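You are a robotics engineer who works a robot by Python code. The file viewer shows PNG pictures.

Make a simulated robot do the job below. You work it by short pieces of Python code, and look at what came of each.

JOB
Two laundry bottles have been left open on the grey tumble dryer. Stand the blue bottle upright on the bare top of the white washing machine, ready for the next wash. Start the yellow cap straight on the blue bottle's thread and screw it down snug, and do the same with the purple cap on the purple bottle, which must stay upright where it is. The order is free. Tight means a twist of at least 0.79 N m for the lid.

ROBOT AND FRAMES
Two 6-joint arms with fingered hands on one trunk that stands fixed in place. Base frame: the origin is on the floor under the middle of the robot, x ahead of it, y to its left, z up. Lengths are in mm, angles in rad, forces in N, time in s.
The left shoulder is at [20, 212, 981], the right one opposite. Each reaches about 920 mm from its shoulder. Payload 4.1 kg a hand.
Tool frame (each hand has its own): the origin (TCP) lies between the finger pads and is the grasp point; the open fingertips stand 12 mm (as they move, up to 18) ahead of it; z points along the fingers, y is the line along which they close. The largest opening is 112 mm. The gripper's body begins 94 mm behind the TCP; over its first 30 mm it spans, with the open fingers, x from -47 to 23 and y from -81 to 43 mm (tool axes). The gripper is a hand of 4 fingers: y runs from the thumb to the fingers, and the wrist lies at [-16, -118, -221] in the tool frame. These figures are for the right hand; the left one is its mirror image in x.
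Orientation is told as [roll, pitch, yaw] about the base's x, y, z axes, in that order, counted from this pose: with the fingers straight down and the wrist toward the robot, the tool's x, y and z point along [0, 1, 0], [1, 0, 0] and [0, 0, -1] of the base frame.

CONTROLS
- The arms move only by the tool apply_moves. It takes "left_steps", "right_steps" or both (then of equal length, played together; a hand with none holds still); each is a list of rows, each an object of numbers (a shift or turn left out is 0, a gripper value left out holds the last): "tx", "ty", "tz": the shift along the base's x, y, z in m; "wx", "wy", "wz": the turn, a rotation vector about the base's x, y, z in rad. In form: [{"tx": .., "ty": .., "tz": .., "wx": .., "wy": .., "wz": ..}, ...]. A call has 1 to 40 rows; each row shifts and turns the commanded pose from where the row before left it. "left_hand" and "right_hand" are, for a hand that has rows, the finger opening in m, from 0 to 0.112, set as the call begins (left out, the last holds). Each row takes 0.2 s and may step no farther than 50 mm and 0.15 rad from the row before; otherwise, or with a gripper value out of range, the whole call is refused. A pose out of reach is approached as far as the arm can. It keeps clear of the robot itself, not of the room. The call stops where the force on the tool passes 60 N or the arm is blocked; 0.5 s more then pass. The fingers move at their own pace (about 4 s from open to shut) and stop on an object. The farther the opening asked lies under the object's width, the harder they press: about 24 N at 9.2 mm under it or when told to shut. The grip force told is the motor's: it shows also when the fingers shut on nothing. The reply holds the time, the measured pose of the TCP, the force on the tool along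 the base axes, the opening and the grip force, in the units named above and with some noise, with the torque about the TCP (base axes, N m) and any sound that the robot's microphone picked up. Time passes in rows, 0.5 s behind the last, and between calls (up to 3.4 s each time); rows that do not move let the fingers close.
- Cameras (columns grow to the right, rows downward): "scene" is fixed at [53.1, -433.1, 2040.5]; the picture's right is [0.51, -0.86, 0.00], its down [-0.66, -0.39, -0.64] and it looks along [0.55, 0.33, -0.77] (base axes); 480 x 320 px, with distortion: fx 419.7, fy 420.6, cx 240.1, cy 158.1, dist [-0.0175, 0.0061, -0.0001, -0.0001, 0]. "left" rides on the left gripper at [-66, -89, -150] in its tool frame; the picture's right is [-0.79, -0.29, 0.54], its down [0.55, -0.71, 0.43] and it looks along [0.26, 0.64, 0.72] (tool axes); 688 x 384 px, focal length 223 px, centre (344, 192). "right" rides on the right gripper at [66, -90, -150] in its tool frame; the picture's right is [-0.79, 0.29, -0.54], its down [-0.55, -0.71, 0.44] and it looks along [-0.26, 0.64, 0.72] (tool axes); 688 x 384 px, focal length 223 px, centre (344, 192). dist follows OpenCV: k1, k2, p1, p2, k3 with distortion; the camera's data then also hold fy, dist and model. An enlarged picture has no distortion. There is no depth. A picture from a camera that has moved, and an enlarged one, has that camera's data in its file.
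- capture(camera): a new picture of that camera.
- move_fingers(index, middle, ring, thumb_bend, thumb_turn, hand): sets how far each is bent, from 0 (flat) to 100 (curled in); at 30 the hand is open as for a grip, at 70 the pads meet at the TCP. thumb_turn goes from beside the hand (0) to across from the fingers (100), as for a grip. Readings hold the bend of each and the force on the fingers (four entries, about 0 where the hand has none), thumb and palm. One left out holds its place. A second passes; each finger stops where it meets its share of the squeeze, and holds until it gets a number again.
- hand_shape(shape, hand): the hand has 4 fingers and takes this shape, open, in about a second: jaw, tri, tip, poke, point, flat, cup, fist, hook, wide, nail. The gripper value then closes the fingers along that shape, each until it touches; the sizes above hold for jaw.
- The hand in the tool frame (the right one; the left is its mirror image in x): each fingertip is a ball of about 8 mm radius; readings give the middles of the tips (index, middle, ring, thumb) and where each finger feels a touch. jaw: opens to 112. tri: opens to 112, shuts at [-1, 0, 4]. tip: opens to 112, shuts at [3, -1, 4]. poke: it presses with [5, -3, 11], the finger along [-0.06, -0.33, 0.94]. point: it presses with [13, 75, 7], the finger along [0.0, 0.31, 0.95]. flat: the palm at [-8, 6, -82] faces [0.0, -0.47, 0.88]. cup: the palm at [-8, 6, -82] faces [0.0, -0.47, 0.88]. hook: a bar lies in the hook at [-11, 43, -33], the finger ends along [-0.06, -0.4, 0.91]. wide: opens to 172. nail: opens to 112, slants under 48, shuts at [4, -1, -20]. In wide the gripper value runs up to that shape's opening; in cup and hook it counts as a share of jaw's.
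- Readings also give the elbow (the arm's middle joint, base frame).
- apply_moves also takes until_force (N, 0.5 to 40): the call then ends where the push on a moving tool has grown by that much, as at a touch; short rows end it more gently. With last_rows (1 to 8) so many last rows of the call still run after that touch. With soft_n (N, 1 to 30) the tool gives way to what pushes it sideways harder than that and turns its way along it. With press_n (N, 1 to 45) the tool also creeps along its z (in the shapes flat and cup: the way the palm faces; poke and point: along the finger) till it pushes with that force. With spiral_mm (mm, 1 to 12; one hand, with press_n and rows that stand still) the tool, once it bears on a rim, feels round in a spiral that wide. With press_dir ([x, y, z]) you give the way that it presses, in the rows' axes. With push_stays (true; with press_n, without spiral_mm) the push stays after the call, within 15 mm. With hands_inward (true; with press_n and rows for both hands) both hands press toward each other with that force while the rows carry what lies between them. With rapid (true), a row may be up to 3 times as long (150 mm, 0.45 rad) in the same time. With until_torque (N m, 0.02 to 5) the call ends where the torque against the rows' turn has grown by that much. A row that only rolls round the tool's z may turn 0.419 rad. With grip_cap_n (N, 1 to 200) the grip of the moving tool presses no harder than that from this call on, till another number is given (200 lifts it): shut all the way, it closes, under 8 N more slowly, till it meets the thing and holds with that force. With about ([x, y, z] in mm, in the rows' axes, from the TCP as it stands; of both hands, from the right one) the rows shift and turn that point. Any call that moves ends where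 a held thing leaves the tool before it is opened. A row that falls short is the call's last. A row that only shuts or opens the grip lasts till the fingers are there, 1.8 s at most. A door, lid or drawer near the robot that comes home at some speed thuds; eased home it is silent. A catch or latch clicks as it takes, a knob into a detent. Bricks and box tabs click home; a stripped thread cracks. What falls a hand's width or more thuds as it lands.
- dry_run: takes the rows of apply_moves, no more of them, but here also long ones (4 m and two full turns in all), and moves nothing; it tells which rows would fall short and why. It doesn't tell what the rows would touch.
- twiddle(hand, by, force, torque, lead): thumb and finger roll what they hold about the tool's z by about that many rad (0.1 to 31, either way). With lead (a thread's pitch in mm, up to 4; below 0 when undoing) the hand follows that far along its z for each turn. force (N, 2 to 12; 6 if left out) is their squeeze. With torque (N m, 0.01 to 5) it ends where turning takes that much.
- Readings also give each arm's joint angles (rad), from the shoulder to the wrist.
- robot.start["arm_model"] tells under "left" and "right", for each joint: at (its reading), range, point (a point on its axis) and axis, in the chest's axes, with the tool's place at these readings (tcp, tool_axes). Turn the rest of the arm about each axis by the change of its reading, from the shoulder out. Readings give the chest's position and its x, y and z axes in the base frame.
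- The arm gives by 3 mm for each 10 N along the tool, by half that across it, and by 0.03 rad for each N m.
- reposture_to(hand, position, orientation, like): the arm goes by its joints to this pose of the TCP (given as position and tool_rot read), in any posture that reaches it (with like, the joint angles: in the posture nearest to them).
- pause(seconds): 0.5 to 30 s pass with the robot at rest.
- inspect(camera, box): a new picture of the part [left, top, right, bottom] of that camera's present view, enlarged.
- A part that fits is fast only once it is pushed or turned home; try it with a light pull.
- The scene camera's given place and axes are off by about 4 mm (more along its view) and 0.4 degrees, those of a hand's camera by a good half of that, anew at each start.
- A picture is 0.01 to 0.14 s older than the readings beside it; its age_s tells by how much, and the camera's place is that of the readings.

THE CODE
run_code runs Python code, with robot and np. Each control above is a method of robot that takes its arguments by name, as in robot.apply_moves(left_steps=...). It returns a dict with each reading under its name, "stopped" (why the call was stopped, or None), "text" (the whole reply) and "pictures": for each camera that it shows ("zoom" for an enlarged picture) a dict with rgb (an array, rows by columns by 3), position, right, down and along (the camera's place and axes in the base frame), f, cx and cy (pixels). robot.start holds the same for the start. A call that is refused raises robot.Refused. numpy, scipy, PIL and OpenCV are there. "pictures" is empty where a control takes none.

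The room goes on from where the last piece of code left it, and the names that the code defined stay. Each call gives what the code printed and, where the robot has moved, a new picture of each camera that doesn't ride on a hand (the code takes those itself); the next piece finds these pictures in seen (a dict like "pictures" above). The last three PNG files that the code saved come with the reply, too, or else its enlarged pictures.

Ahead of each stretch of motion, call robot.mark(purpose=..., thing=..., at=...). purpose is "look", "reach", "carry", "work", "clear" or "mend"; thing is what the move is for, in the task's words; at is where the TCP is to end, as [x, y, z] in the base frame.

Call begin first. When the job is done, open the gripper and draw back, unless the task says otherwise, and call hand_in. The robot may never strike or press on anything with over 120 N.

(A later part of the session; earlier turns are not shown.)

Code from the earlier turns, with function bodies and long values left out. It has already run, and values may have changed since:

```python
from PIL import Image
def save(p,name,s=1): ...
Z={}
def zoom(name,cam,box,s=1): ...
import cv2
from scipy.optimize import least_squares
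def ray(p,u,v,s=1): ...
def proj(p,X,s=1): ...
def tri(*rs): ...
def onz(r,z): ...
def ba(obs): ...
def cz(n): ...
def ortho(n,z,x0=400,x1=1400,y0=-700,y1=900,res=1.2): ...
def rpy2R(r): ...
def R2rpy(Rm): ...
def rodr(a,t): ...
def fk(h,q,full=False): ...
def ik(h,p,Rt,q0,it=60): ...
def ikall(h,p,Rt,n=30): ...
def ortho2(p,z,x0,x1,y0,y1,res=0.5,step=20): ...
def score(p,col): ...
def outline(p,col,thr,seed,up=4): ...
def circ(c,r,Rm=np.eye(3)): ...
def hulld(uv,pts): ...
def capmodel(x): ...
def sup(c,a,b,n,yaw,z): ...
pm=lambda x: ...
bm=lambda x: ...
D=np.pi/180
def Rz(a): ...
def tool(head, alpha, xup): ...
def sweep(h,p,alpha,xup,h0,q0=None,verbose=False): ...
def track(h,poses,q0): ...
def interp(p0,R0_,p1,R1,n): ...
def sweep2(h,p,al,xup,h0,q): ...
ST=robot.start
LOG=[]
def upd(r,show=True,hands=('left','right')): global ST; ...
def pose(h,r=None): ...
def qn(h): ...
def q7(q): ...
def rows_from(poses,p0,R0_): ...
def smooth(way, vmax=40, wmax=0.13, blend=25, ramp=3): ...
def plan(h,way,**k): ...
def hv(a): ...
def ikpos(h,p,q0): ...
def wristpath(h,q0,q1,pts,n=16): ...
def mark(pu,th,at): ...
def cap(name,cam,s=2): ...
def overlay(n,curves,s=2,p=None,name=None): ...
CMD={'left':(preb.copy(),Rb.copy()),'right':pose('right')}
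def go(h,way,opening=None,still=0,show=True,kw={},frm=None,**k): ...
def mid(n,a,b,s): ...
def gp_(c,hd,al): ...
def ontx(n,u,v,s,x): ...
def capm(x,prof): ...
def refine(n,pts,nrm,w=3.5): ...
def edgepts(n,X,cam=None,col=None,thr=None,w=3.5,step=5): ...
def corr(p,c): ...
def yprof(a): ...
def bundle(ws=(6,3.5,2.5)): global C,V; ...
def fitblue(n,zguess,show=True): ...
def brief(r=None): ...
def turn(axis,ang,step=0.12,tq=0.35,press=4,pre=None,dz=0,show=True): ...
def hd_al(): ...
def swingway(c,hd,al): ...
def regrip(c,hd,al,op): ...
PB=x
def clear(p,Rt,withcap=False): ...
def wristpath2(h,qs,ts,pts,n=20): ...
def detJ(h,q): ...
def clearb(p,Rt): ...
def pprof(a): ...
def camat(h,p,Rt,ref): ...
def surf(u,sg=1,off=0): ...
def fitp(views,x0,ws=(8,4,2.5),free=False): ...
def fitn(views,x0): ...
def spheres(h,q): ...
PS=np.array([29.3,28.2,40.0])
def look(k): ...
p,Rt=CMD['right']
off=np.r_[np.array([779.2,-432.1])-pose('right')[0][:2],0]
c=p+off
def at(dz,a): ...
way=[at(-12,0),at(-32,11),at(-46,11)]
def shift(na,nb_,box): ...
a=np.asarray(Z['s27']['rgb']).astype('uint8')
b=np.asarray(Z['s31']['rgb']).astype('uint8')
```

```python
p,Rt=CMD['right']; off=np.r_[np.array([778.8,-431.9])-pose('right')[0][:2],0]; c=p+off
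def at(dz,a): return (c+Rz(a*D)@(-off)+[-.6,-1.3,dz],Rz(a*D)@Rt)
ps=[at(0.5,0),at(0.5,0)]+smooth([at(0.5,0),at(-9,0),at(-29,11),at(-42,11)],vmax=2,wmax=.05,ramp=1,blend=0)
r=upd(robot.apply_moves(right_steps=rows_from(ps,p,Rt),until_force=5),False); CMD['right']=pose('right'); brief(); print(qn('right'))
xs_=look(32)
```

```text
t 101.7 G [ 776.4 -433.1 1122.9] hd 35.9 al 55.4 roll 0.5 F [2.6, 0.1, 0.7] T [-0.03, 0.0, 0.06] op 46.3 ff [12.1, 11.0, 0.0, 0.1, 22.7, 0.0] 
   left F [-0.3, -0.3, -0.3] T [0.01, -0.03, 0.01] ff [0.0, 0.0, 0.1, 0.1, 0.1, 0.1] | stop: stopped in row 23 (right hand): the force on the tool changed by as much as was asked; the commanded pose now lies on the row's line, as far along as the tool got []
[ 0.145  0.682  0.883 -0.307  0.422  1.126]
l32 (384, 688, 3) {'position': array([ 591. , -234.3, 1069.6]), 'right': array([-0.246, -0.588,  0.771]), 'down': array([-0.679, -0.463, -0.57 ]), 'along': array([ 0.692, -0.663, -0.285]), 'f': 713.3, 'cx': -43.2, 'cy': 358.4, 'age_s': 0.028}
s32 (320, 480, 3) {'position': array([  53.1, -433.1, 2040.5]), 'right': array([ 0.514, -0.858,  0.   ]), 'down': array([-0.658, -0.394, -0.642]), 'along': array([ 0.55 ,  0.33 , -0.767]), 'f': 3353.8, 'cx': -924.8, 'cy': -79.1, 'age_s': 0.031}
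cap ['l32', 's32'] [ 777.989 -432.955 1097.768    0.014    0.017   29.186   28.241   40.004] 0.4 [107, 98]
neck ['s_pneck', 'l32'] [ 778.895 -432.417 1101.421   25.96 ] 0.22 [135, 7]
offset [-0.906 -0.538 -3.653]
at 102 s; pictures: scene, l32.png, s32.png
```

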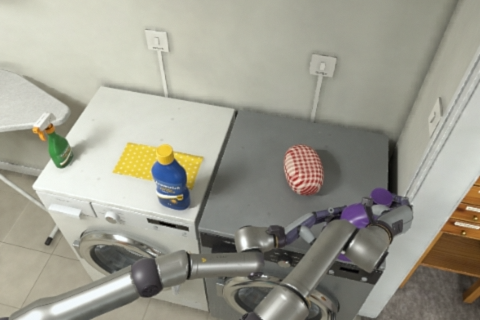

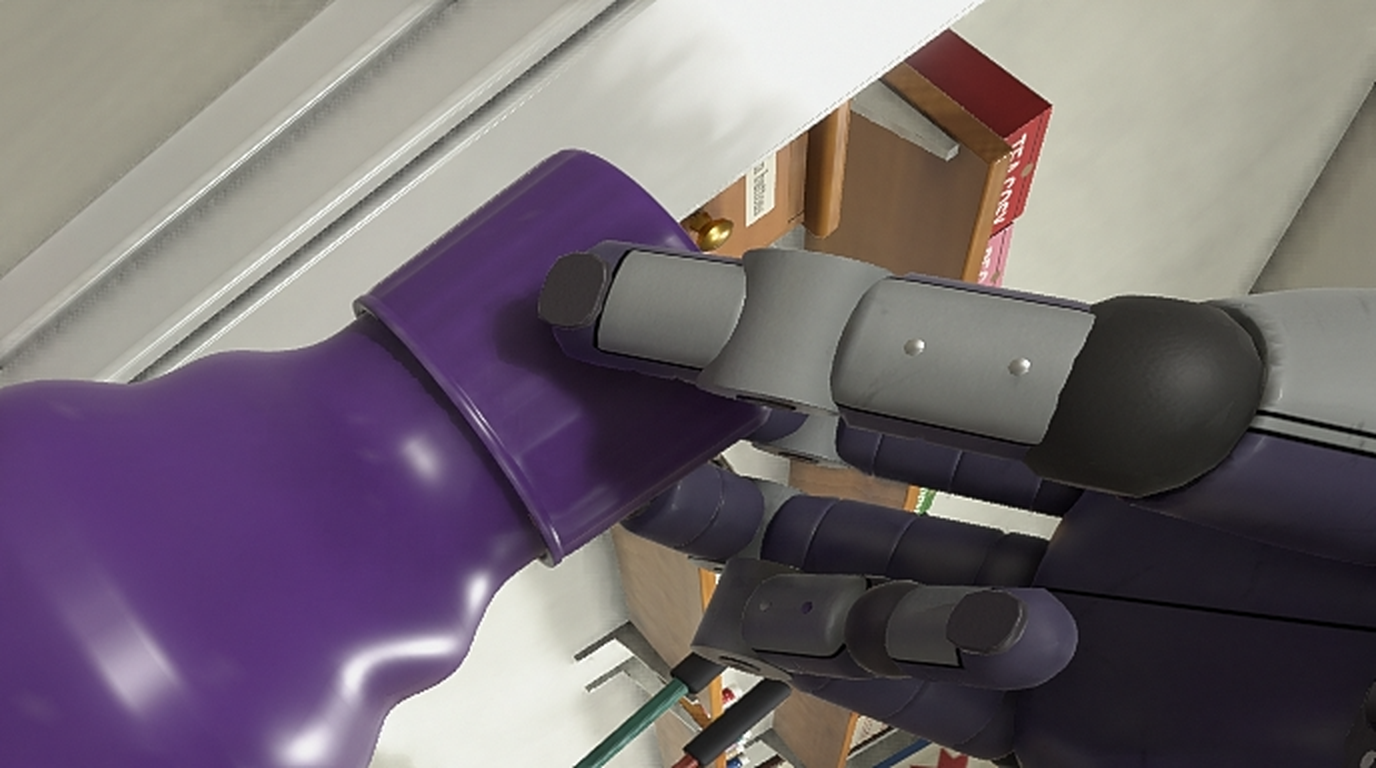

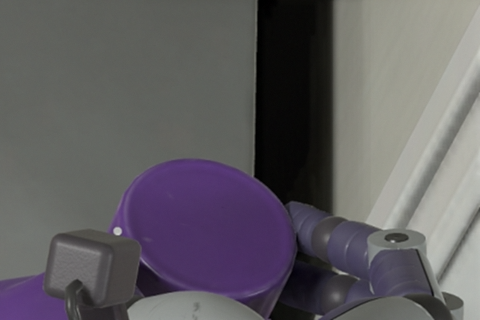

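```python
zoom('r32','right',[290,160,400,300],2)
print('cap in hand',shift('r24','r32',(225,130,380,285)))
AXP=np.array([778.5,-433.1])
p0_,R_0=pose('right'); c=np.r_[AXP,p0_[2]]
ps=[(c+Rz(a*D)@(p0_-c),Rz(a*D)@R_0) for a in np.linspace(0,-53,9)[1:]]
d=robot.dry_run(right_steps=rows_from(ps,p0_,R_0))['text']; print(d)
assert d.startswith('every')
mark('work','purple cap',[775,-433,1123])
r=turn(AXP,-53*D,step=.11,press=4); print(qn('right'))
zoom('l33','left',[400,80,530,200],2); zoom('r33','right',[290,160,400,300],2); zoom('s33','scene',[320,185,410,275],3);
```

```text
r32 (384, 688, 3) {'position': array([ 652.1, -410.9, 1263.5]), 'right': array([-0.555, -0.757, -0.344]), 'down': array([-0.377,  0.598, -0.707]), 'along': array([ 0.741, -0.263, -0.618]), 'f': 611.4, 'cx': 341.3, 'cy': 87.8, 'age_s': 0.026}
cap in hand (array([ 0.06, -0.45]), 0.902)
every row is in reach
right fingertips at the last pose, as now bent (base frame): [[772.0, -466.0, 1130.0], [762.0, -462.0, 1114.0], [715.0, -389.0, 1139.0], [786.0, -400.0, 1125.0]]
t 104.0 G [ 775.5 -432.8 1123.8] hd -17.0 al 55.1 roll -0.3 F [-0.3, -2.5, 3.9] T [0.01, 0.03, 0.03] op 46.7 ff [13.0, 12.3, 0.0, 0.1, 22.9, 0.0] 
   left F [-0.7, 0.0, 0.4] T [0.01, -0.01, 0.02] ff [0.1, 0.1, 0.0, 0.0, 0.0, 0.0] | stop: None []
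[-0.077  0.892  0.831 -1.452  1.155  2.662]
l33 (384, 688, 3) {'position': array([ 590.7, -234.6, 1069.8]), 'right': array([-0.246, -0.588,  0.77 ]), 'down': array([-0.678, -0.464, -0.57 ]), 'along': array([ 0.693, -0.663, -0.285]), 'f': 713.3, 'cx': -43.2, 'cy': 358.4, 'age_s': 0.023}
r33 (384, 688, 3) {'position': array([ 715.6, -322.4, 1264.5]), 'right': array([-0.939, -0.013, -0.344]), 'down': array([ 0.248,  0.669, -0.7  ]), 'along': array([ 0.239, -0.743, -0.625]), 'f': 611.4, 'cx': 341.3, 'cy': 87.8, 'age_s': 0.053}
s33 (320, 480, 3) {'position': array([  53.1, -433.1, 2040.5]), 'right': array([ 0.514, -0.858,  0.   ]), 'down': array([-0.658, -0.394, -0.642]), 'along': array([ 0.55 ,  0.33 , -0.767]), 'f': 1488.6, 'cx': -204.3, 'cy': -95.5, 'age_s': 0.025}
at 104 s; pictures: scene, l33.png, r33.png, s33.png
```

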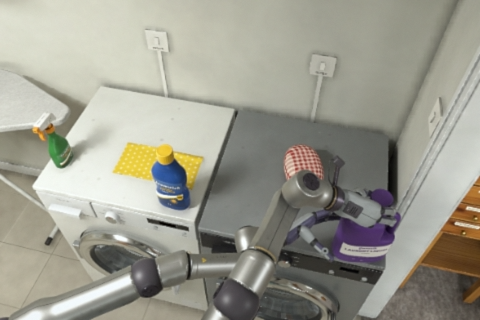

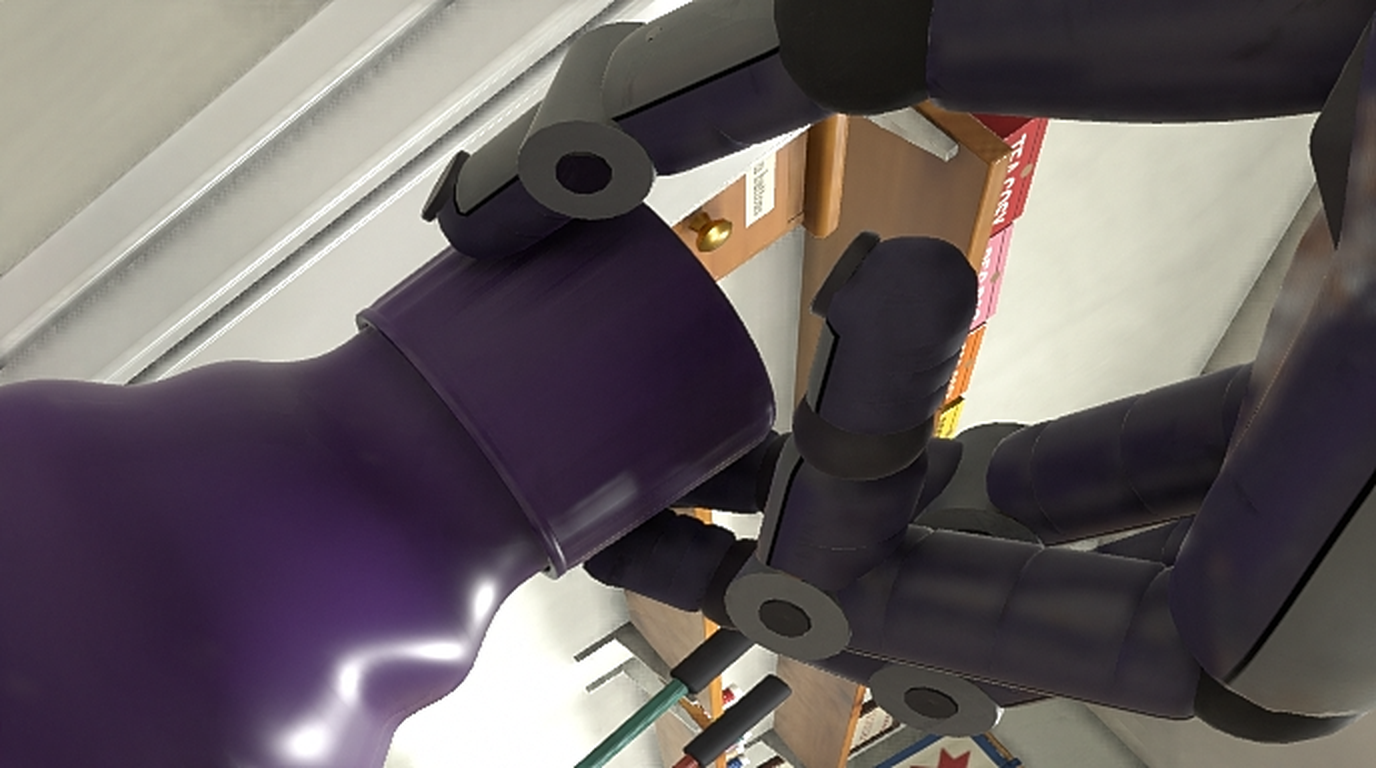

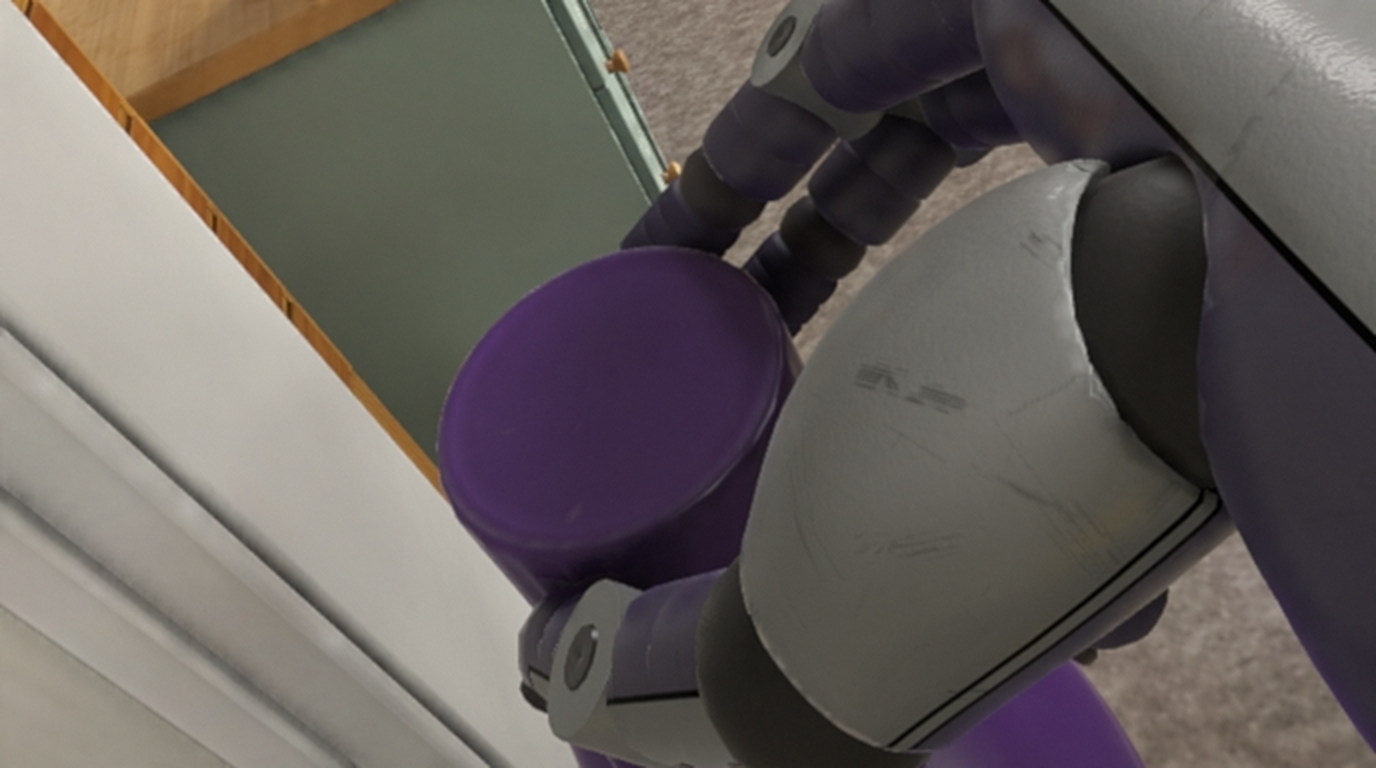

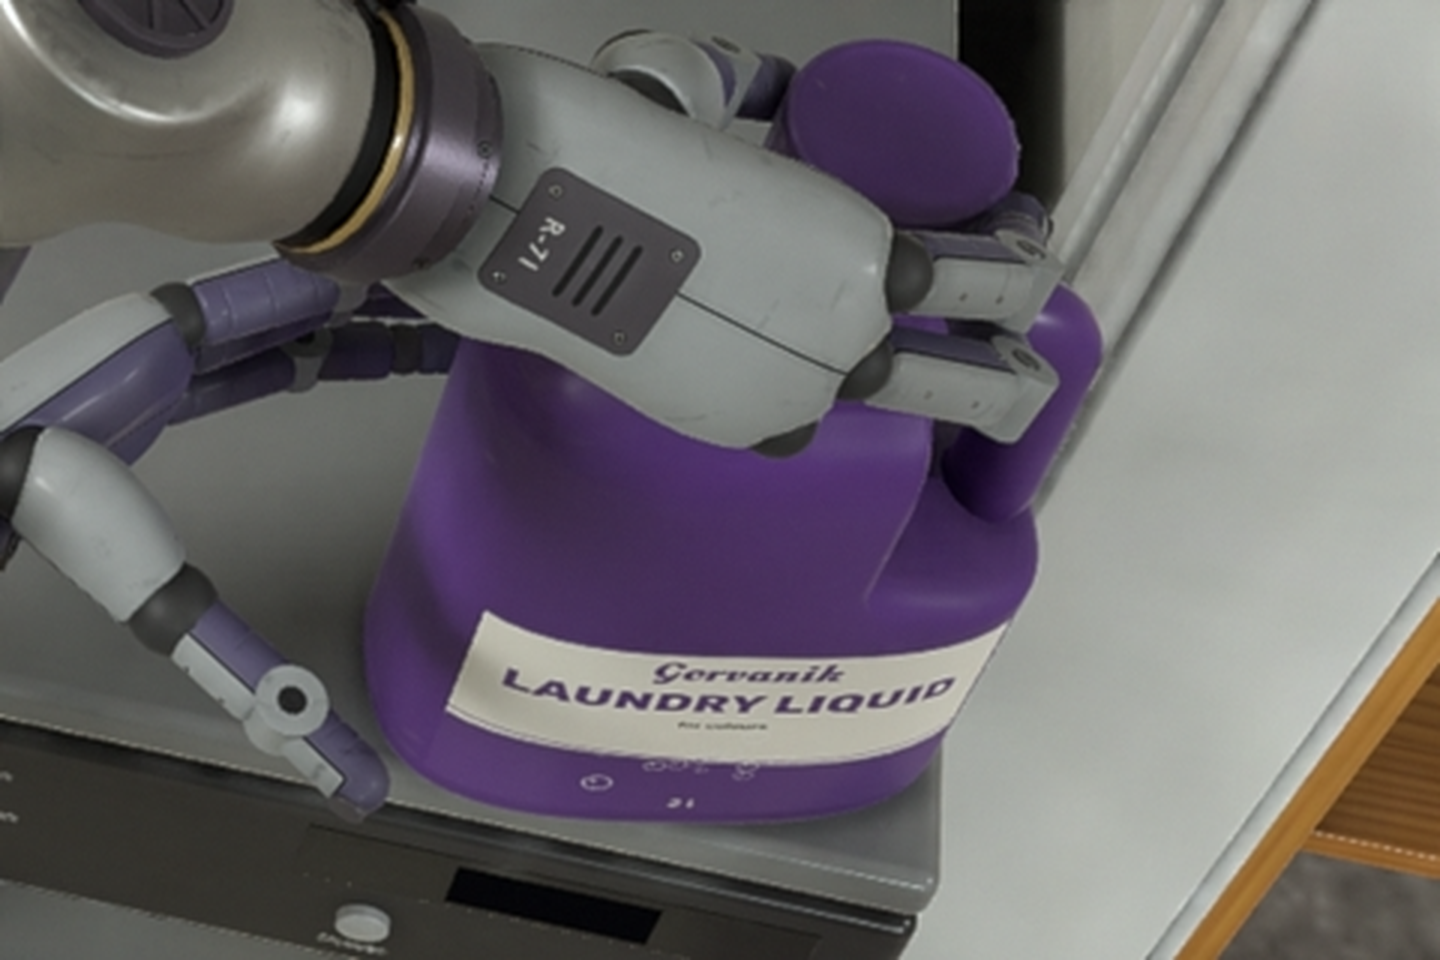

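```python
def bottlepose(n):
    x=np.array([PB[0],PB[1],PB[5]]) if 'BPOSE' not in globals() else BPOSE.copy()
    mdl=lambda x:pm(np.r_[x[:2],PB[2:5],x[2]])
    for w in (7,4,2.5):
        e=edgepts(n,mdl(x),col='p',thr=.08,w=w,step=3); e=e[(e[:,1]>130)&((e[:,0]<150)|(e[:,1]>238))]
        x=least_squares(lambda x:hulld(proj(cz(n),mdl(x)),e),x,loss='soft_l1',f_scale=.5,x_scale=[1,1,.02]).x
    print(n,'bottle',x[:2].round(1),round(x[2]/D,1)); return x
bottlepose('s_purp'); BPOSE=bottlepose('s33')
cP=np.array([776.5,-434.6,1121.5])
go('right',[],opening=63,still=1,show=False); brief(); assert max(ST['right_finger forces'])<.8
way=swingway(cP,40,57)
ps=smooth([CMD['right']]+way,wmax=.13,ramp=2,blend=5)+[gp_(cP,h,57) for h in np.arange(34,-22,-6)]
d=robot.dry_run(right_steps=rows_from(ps,*CMD['right']))['text']; print(d); assert d.startswith('every')
go('right',way,wmax=.13,ramp=2,blend=5,show=False); brief(); print(qn('right'))
zoom('s34b','scene',[320,185,410,275],1); BPOSE=bottlepose('s34b')
xs_=look(34); zoom('r34','right',[290,160,400,300],2);
```

```text
s_purp bottle [ 776.  -431.9] -60.5
s33 bottle [ 774.9 -434.1] -61.1
t 105.9 G [ 775.7 -432.3 1123.7] hd -17.0 al 55.1 roll -0.3 F [-0.37, -0.42, 0.5] T [-0.01, 0.0, -0.04] op 63.5 ff [0.0, 0.0, 0.0, 0.1, 0.0, 0.1] 
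   left F [-0.6, -0.1, 0.4] T [0.03, 0.0, -0.01] ff [0.1, 0.1, 0.0, 0.0, 0.0, 0.1] | stop: None []
every row is in reach
right fingertips at the last pose, as now bent (base frame): [[769.0, -473.0, 1127.0], [758.0, -470.0, 1109.0], [731.0, -394.0, 1123.0], [789.0, -396.0, 1118.0]]
t 108.6 G [ 777.6 -433.9 1118.2] hd 39.5 al 57.3 roll 0.3 F [0.8, 0.4, 0.1] T [0.01, 0.01, 0.01] op 62.8 ff [0.0, 0.0, 0.0, 0.0, 0.1, 0.2] 
   left F [-0.1, 0.5, 0.2] T [-0.01, 0.03, -0.01] ff [0.0, 0.1, 0.0, 0.0, 0.1, 0.0] | stop: None []
[ 0.175  0.723  0.759 -0.047  0.489  0.867]
s34b (320, 480, 3) {'position': array([  53.1, -433.1, 2040.5]), 'right': array([ 0.514, -0.858,  0.   ]), 'down': array([-0.658, -0.394, -0.642]), 'along': array([ 0.55 ,  0.33 , -0.767]), 'f': 1488.6, 'cx': -204.3, 'cy': -95.5, 'age_s': 0.048}
s34b bottle [ 772.2 -430.4] -62.9
l34 (384, 688, 3) {'position': array([ 591. , -234.2, 1069.7]), 'right': array([-0.246, -0.588,  0.77 ]), 'down': array([-0.678, -0.464, -0.57 ]), 'along': array([ 0.692, -0.663, -0.285]), 'f': 713.3, 'cx': -43.2, 'cy': 358.4, 'age_s': 0.045}
s34 (320, 480, 3) {'position': array([  53.1, -433.1, 2040.5]), 'right': array([ 0.514, -0.858,  0.   ]), 'down': array([-0.658, -0.394, -0.642]), 'along': array([ 0.55 ,  0.33 , -0.767]), 'f': 3353.8, 'cx': -924.8, 'cy': -79.1, 'age_s': 0.048}
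cap ['l34', 's34'] [ 777.278 -434.562 1096.696    0.026   -0.005   29.297   28.321   40.003] 0.46 [68, 98]
neck ['s_pneck', 'l34'] [ 779.142 -432.419 1101.104   25.973] 0.22 [135, 10]
offset [-1.864 -2.143 -4.407]
r34 (384, 688, 3) {'position': array([ 649.1, -424.3, 1256.3]), 'right': array([-0.494, -0.785, -0.373]), 'down': array([-0.4  ,  0.586, -0.704]), 'along': array([ 0.772, -0.199, -0.604]), 'f': 611.4, 'cx': 341.3, 'cy': 87.8, 'age_s': 0.042}
at 109 s; pictures: scene, l34.png, s34.png, r34.png
```

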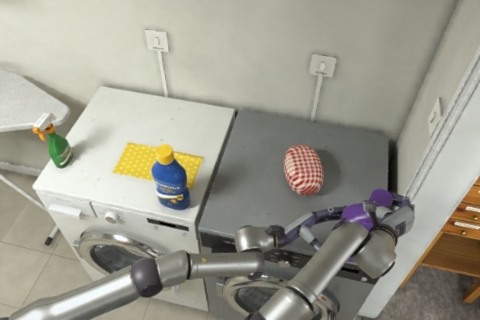

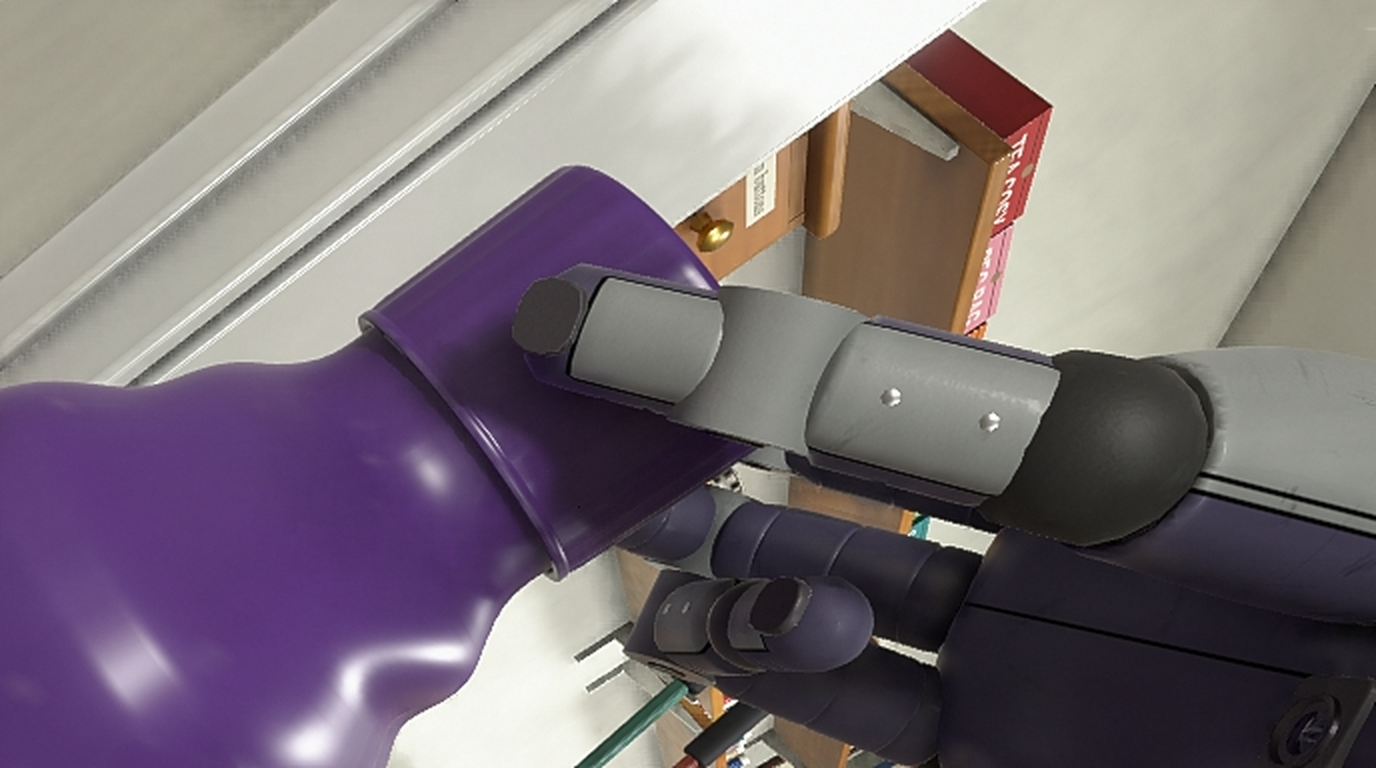

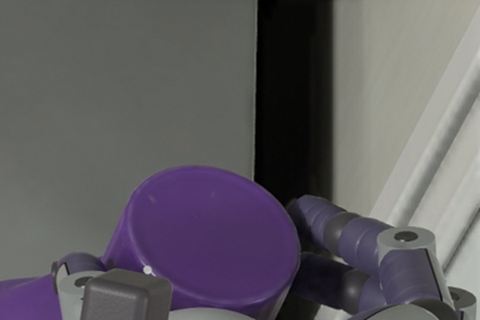

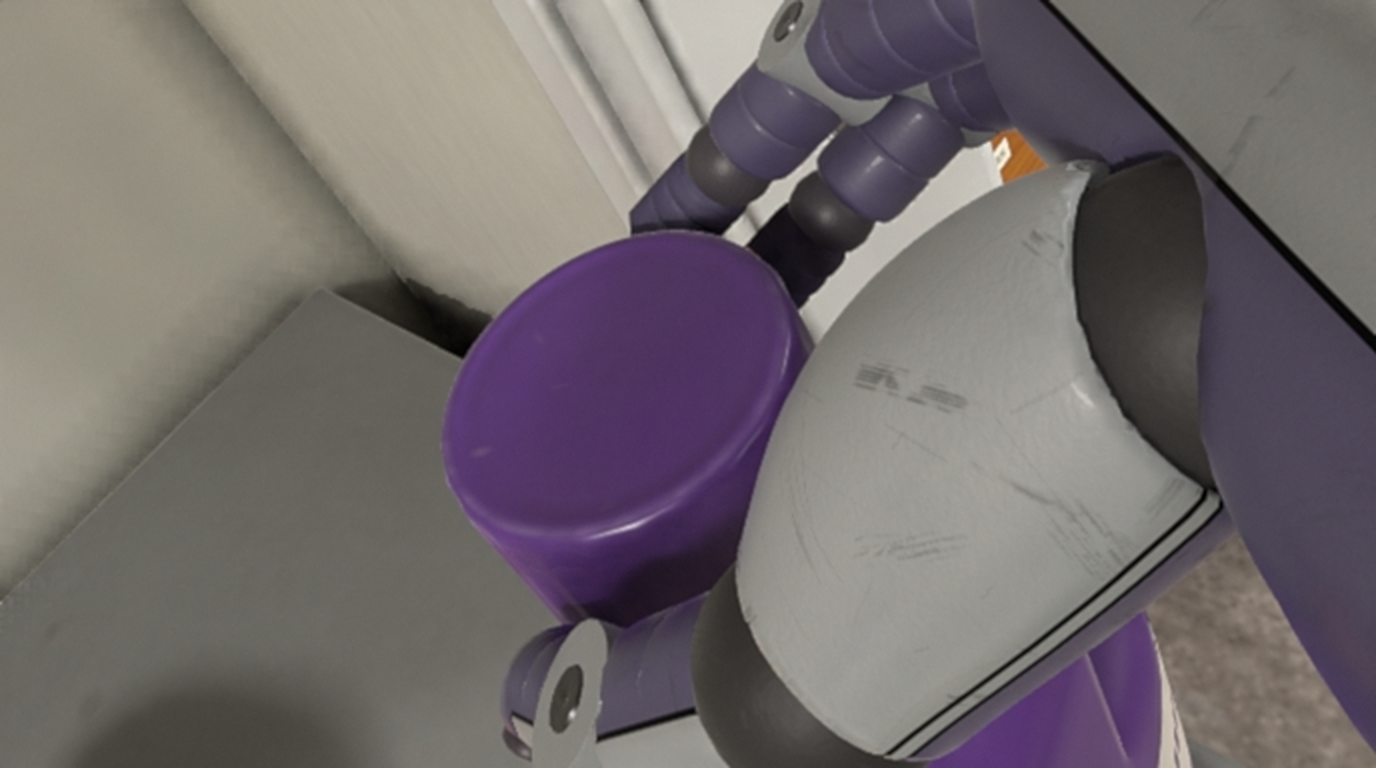

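```python
AXP=np.array([777.2,-434.8])
def label(n):
    zoom_(n,'scene',[320,185,410,275])
def zoom_(n,cam,box):
    Z[n]=robot.inspect(camera=cam,box=box)['pictures']['zoom']
go('right',[],opening=0,still=1,show=False); brief()
r=turn(AXP,-59*D,step=.115,press=6); print(qn('right'))
zoom('l35','left',[400,80,530,200],2); zoom('s35','scene',[320,185,410,275],3);
print('label',shift('s33','s35',(145,200,200,250)),shift('s33','s35',(280,205,335,255)))
```

```text
t 109.9 G [ 777.7 -433.8 1118. ] hd 40.2 al 57.2 roll 0.3 F [1.01, -0.36, 0.22] T [-0.04, 0.0, 0.01] op 47.7 ff [11.6, 12.2, 0.0, 0.0, 21.3, 0.0] 
   left F [0.5, -0.4, 1.0] T [-0.01, 0.01, 0.01] ff [0.1, 0.0, 0.0, 0.0, 0.0, 0.0] | stop: None []
t 112.1 G [ 776.8 -434.8 1116. ] hd -19.0 al 57.3 roll 0.6 F [0.3, -3.0, 5.9] T [-0.11, 0.08, 0.05] op 45.5 ff [12.4, 13.8, 0.0, 0.0, 23.1, 0.0] 
   left F [0.8, 0.5, -0.7] T [-0.01, 0.02, -0.02] ff [0.1, 0.0, 0.1, 0.1, 0.1, 0.0] | stop: None []
[-0.07   0.908  0.852 -1.508  1.169  2.745]
l35 (384, 688, 3) {'position': array([ 590.9, -234.3, 1069.6]), 'right': array([-0.245, -0.588,  0.771]), 'down': array([-0.678, -0.464, -0.57 ]), 'along': array([ 0.692, -0.663, -0.285]), 'f': 713.3, 'cx': -43.2, 'cy': 358.4, 'age_s': 0.036}
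s35 (320, 480, 3) {'position': array([  53.1, -433.1, 2040.5]), 'right': array([ 0.514, -0.858,  0.   ]), 'down': array([-0.658, -0.394, -0.642]), 'along': array([ 0.55 ,  0.33 , -0.767]), 'f': 1488.6, 'cx': -204.3, 'cy': -95.5, 'age_s': 0.039}
label (array([-1.41, -0.19]), 0.996) (array([-0.41,  2.66]), 0.995)
at 112 s; pictures: scene, l35.png, s35.png
```

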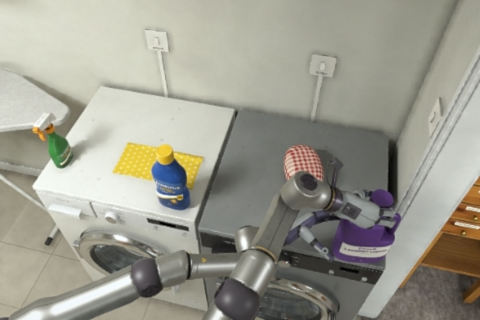

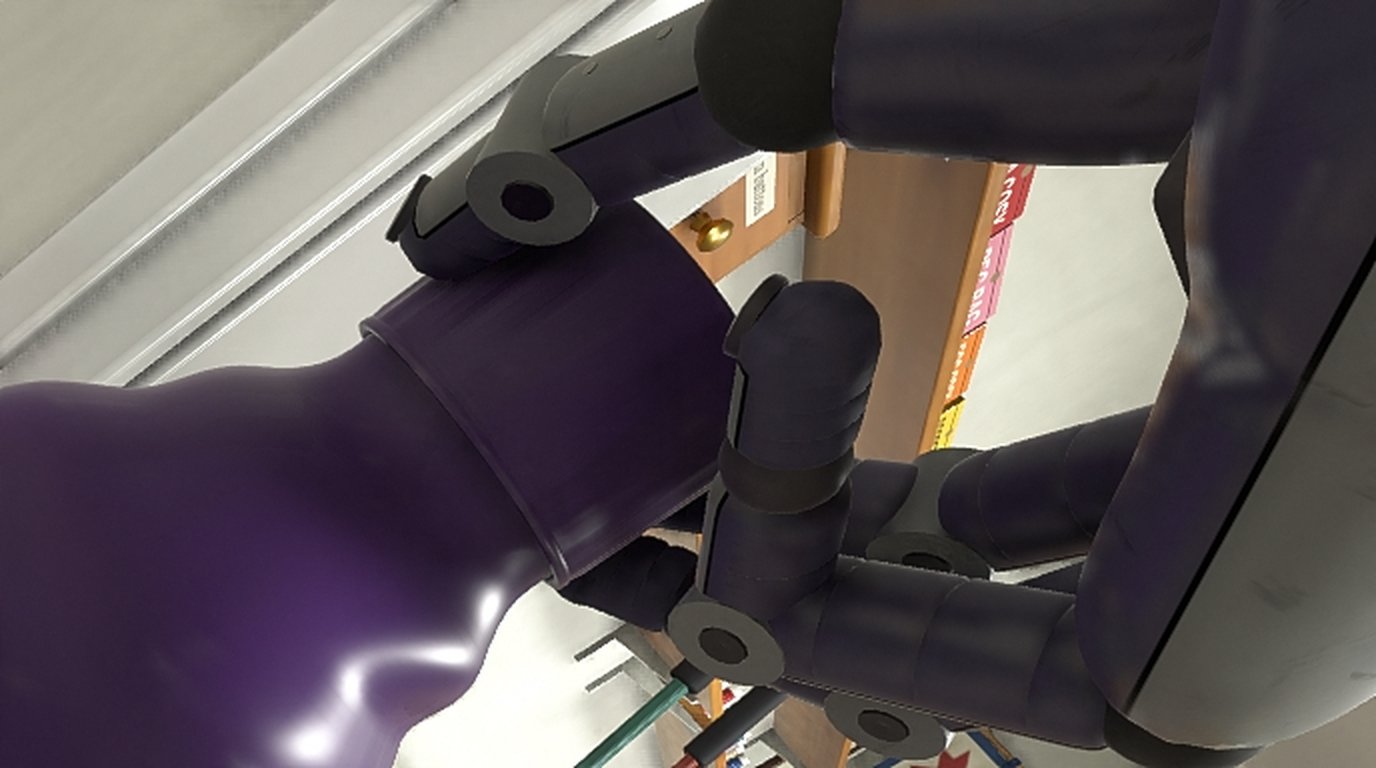

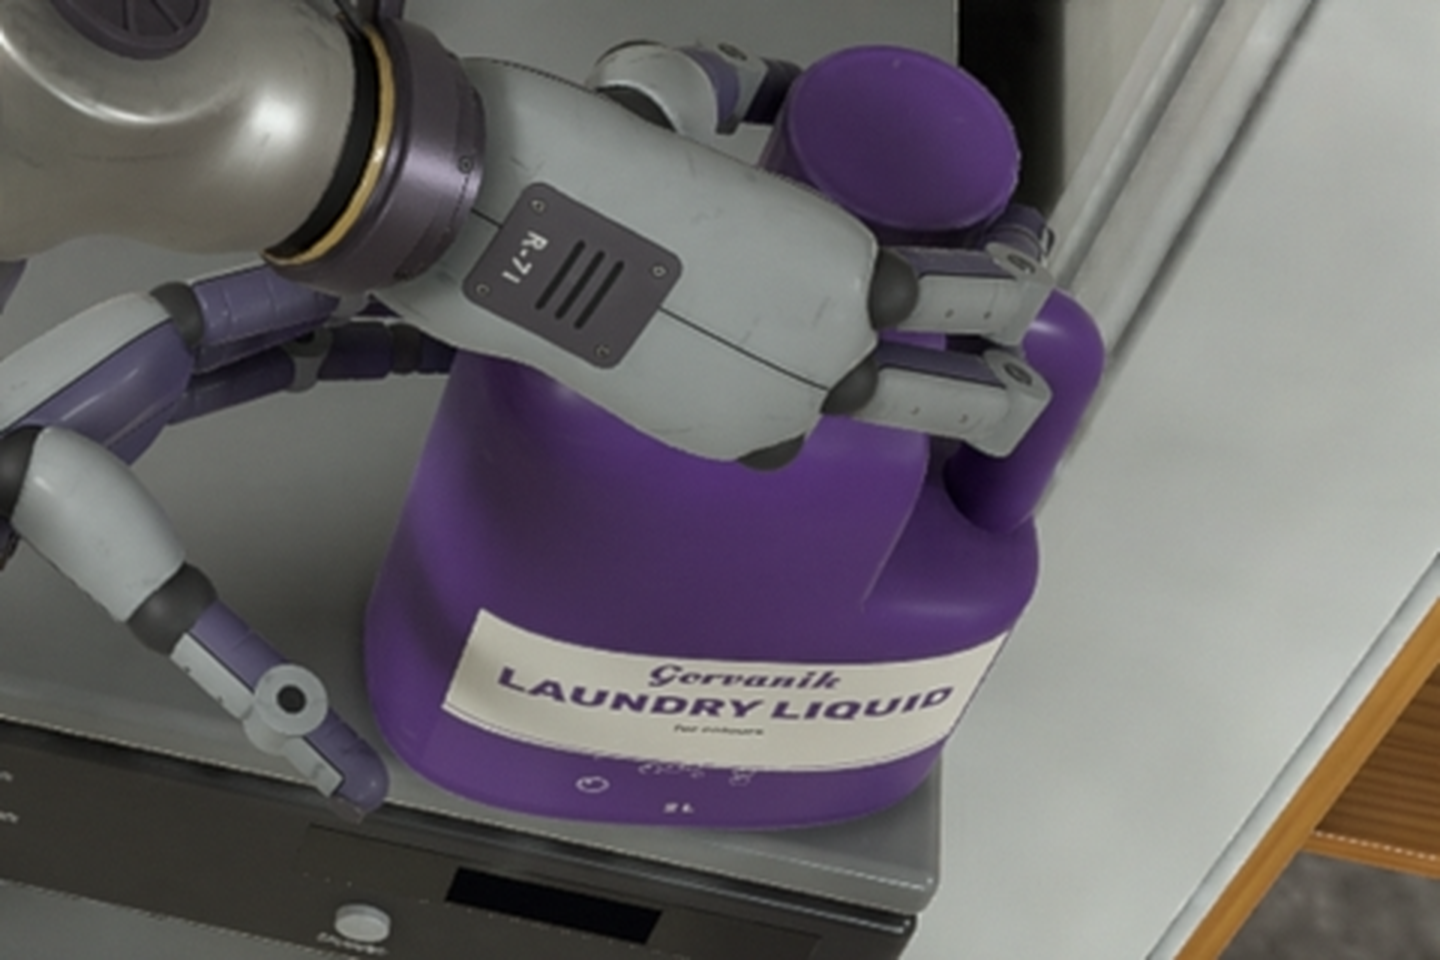

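```python
def capxy(k,zb):
    n='s%dc'%k; zoom_(n,'scene',[358,172,413,212]); x=np.r_[AXP]
    for w in (9,4,2.5):
        e=edgepts(n,capm([*x,zb,0,0],pprof(PS)),col='p',thr=.08,w=w,step=3)
        x=least_squares(lambda x:hulld(proj(cz(n),capm([*x,zb,0,0],pprof(PS))),e),x,loss='soft_l1',f_scale=.5).x
    print('cap axis',x.round(1),len(e)); return x
zb=1096.2
for k in (36,37):
    go('right',[],opening=63,still=1,show=False); assert max(ST['right_finger forces'])<.8
    AXP=capxy(k,zb); assert np.linalg.norm(AXP-[777,-435])<5
    r=go('right',swingway(np.r_[AXP+[-.6,-.5],zb+26],41,57),wmax=.13,ramp=2,blend=5,show=False); assert not r['stopped']
    go('right',[],opening=0,still=1,show=False); brief()
    r=turn(AXP+[0,-.8],-61*D,step=.12,press=6); zb-=.65
    zoom('s%d'%k,'scene',[320,185,410,275],3)
    print('label',shift('s33','s%d'%k,(145,200,200,250)),shift('s33','s%d'%k,(280,205,335,255)))
    if r['stopped'] or r['right_ft_torque'][2]>.2: break
zoom('l37','left',[400,80,530,200],2);
```

```text
cap axis [ 776.1 -435.8] 91
t 118.3 G [ 777.2 -435.4 1118.9] hd 41.0 al 56.9 roll -0.3 F [-0.13, 0.43, 0.06] T [0.02, 0.02, 0.02] op 47.4 ff [11.3, 11.7, 0.0, 0.0, 22.4, 0.1] 
   left F [0.2, -0.1, -0.3] T [-0.02, 0.02, 0.01] ff [0.0, 0.0, 0.0, 0.0, 0.0, 0.1] | stop: None []
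t 120.7 G [ 776.9 -438.  1118.2] hd -20.0 al 57.0 roll -0.1 F [-2.4, -1.1, 5.0] T [-0.07, 0.07, 0.06] op 46.7 ff [13.0, 13.8, 0.1, 0.1, 22.9, 0.0] 
   left F [0.4, -0.4, -0.3] T [-0.02, 0.0, 0.02] ff [0.3, 0.3, 0.0, 0.0, 0.0, 0.0] | stop: None []
s36 (320, 480, 3) {'position': array([  53.1, -433.1, 2040.5]), 'right': array([ 0.514, -0.858,  0.   ]), 'down': array([-0.658, -0.394, -0.642]), 'along': array([ 0.55 ,  0.33 , -0.767]), 'f': 1488.6, 'cx': -204.3, 'cy': -95.5, 'age_s': 0.035}
label (array([-2.72, -2.92]), 0.984) (array([3.46, 5.48]), 0.964)
cap axis [ 776.3 -437.2] 88
t 127.0 G [ 777.5 -437.9 1118.2] hd 41.0 al 56.9 roll -0.2 F [0.15, -0.27, 0.0] T [-0.05, 0.02, 0.02] op 47.4 ff [11.5, 12.4, 0.0, 0.0, 22.3, 0.1] 
   left F [0.5, 1.2, 0.2] T [-0.01, -0.01, 0.06] ff [0.0, 0.5, 0.1, 0.0, 0.0, 0.0] | stop: None []
t 129.3 G [ 775.6 -440.1 1116.7] hd -20.1 al 57.1 roll -0.3 F [-2.8, -1.9, 4.9] T [-0.08, 0.09, 0.04] op 45.7 ff [13.0, 14.6, 0.0, 0.1, 24.4, 0.0] 
   left F [-0.5, 0.1, 0.6] T [-0.01, -0.02, 0.06] ff [0.3, 0.2, 0.0, 0.0, 0.0, 0.1] | stop: None []
s37 (320, 480, 3) {'position': array([  53.1, -433.1, 2040.5]), 'right': array([ 0.514, -0.858,  0.   ]), 'down': array([-0.658, -0.394, -0.642]), 'along': array([ 0.55 ,  0.33 , -0.767]), 'f': 1488.6, 'cx': -204.3, 'cy': -95.5, 'age_s': 0.044}
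label (array([-2.41, -2.39]), 0.985) (array([4.03, 5.99]), 0.963)
l37 (384, 688, 3) {'position': array([ 590.7, -234.2, 1069.7]), 'right': array([-0.245, -0.588,  0.771]), 'down': array([-0.678, -0.464, -0.57 ]), 'along': array([ 0.693, -0.663, -0.285]), 'f': 713.3, 'cx': -43.2, 'cy': 358.4, 'age_s': 0.041}
at 129 s; pictures: scene, s36.png, s37.png, l37.png
```

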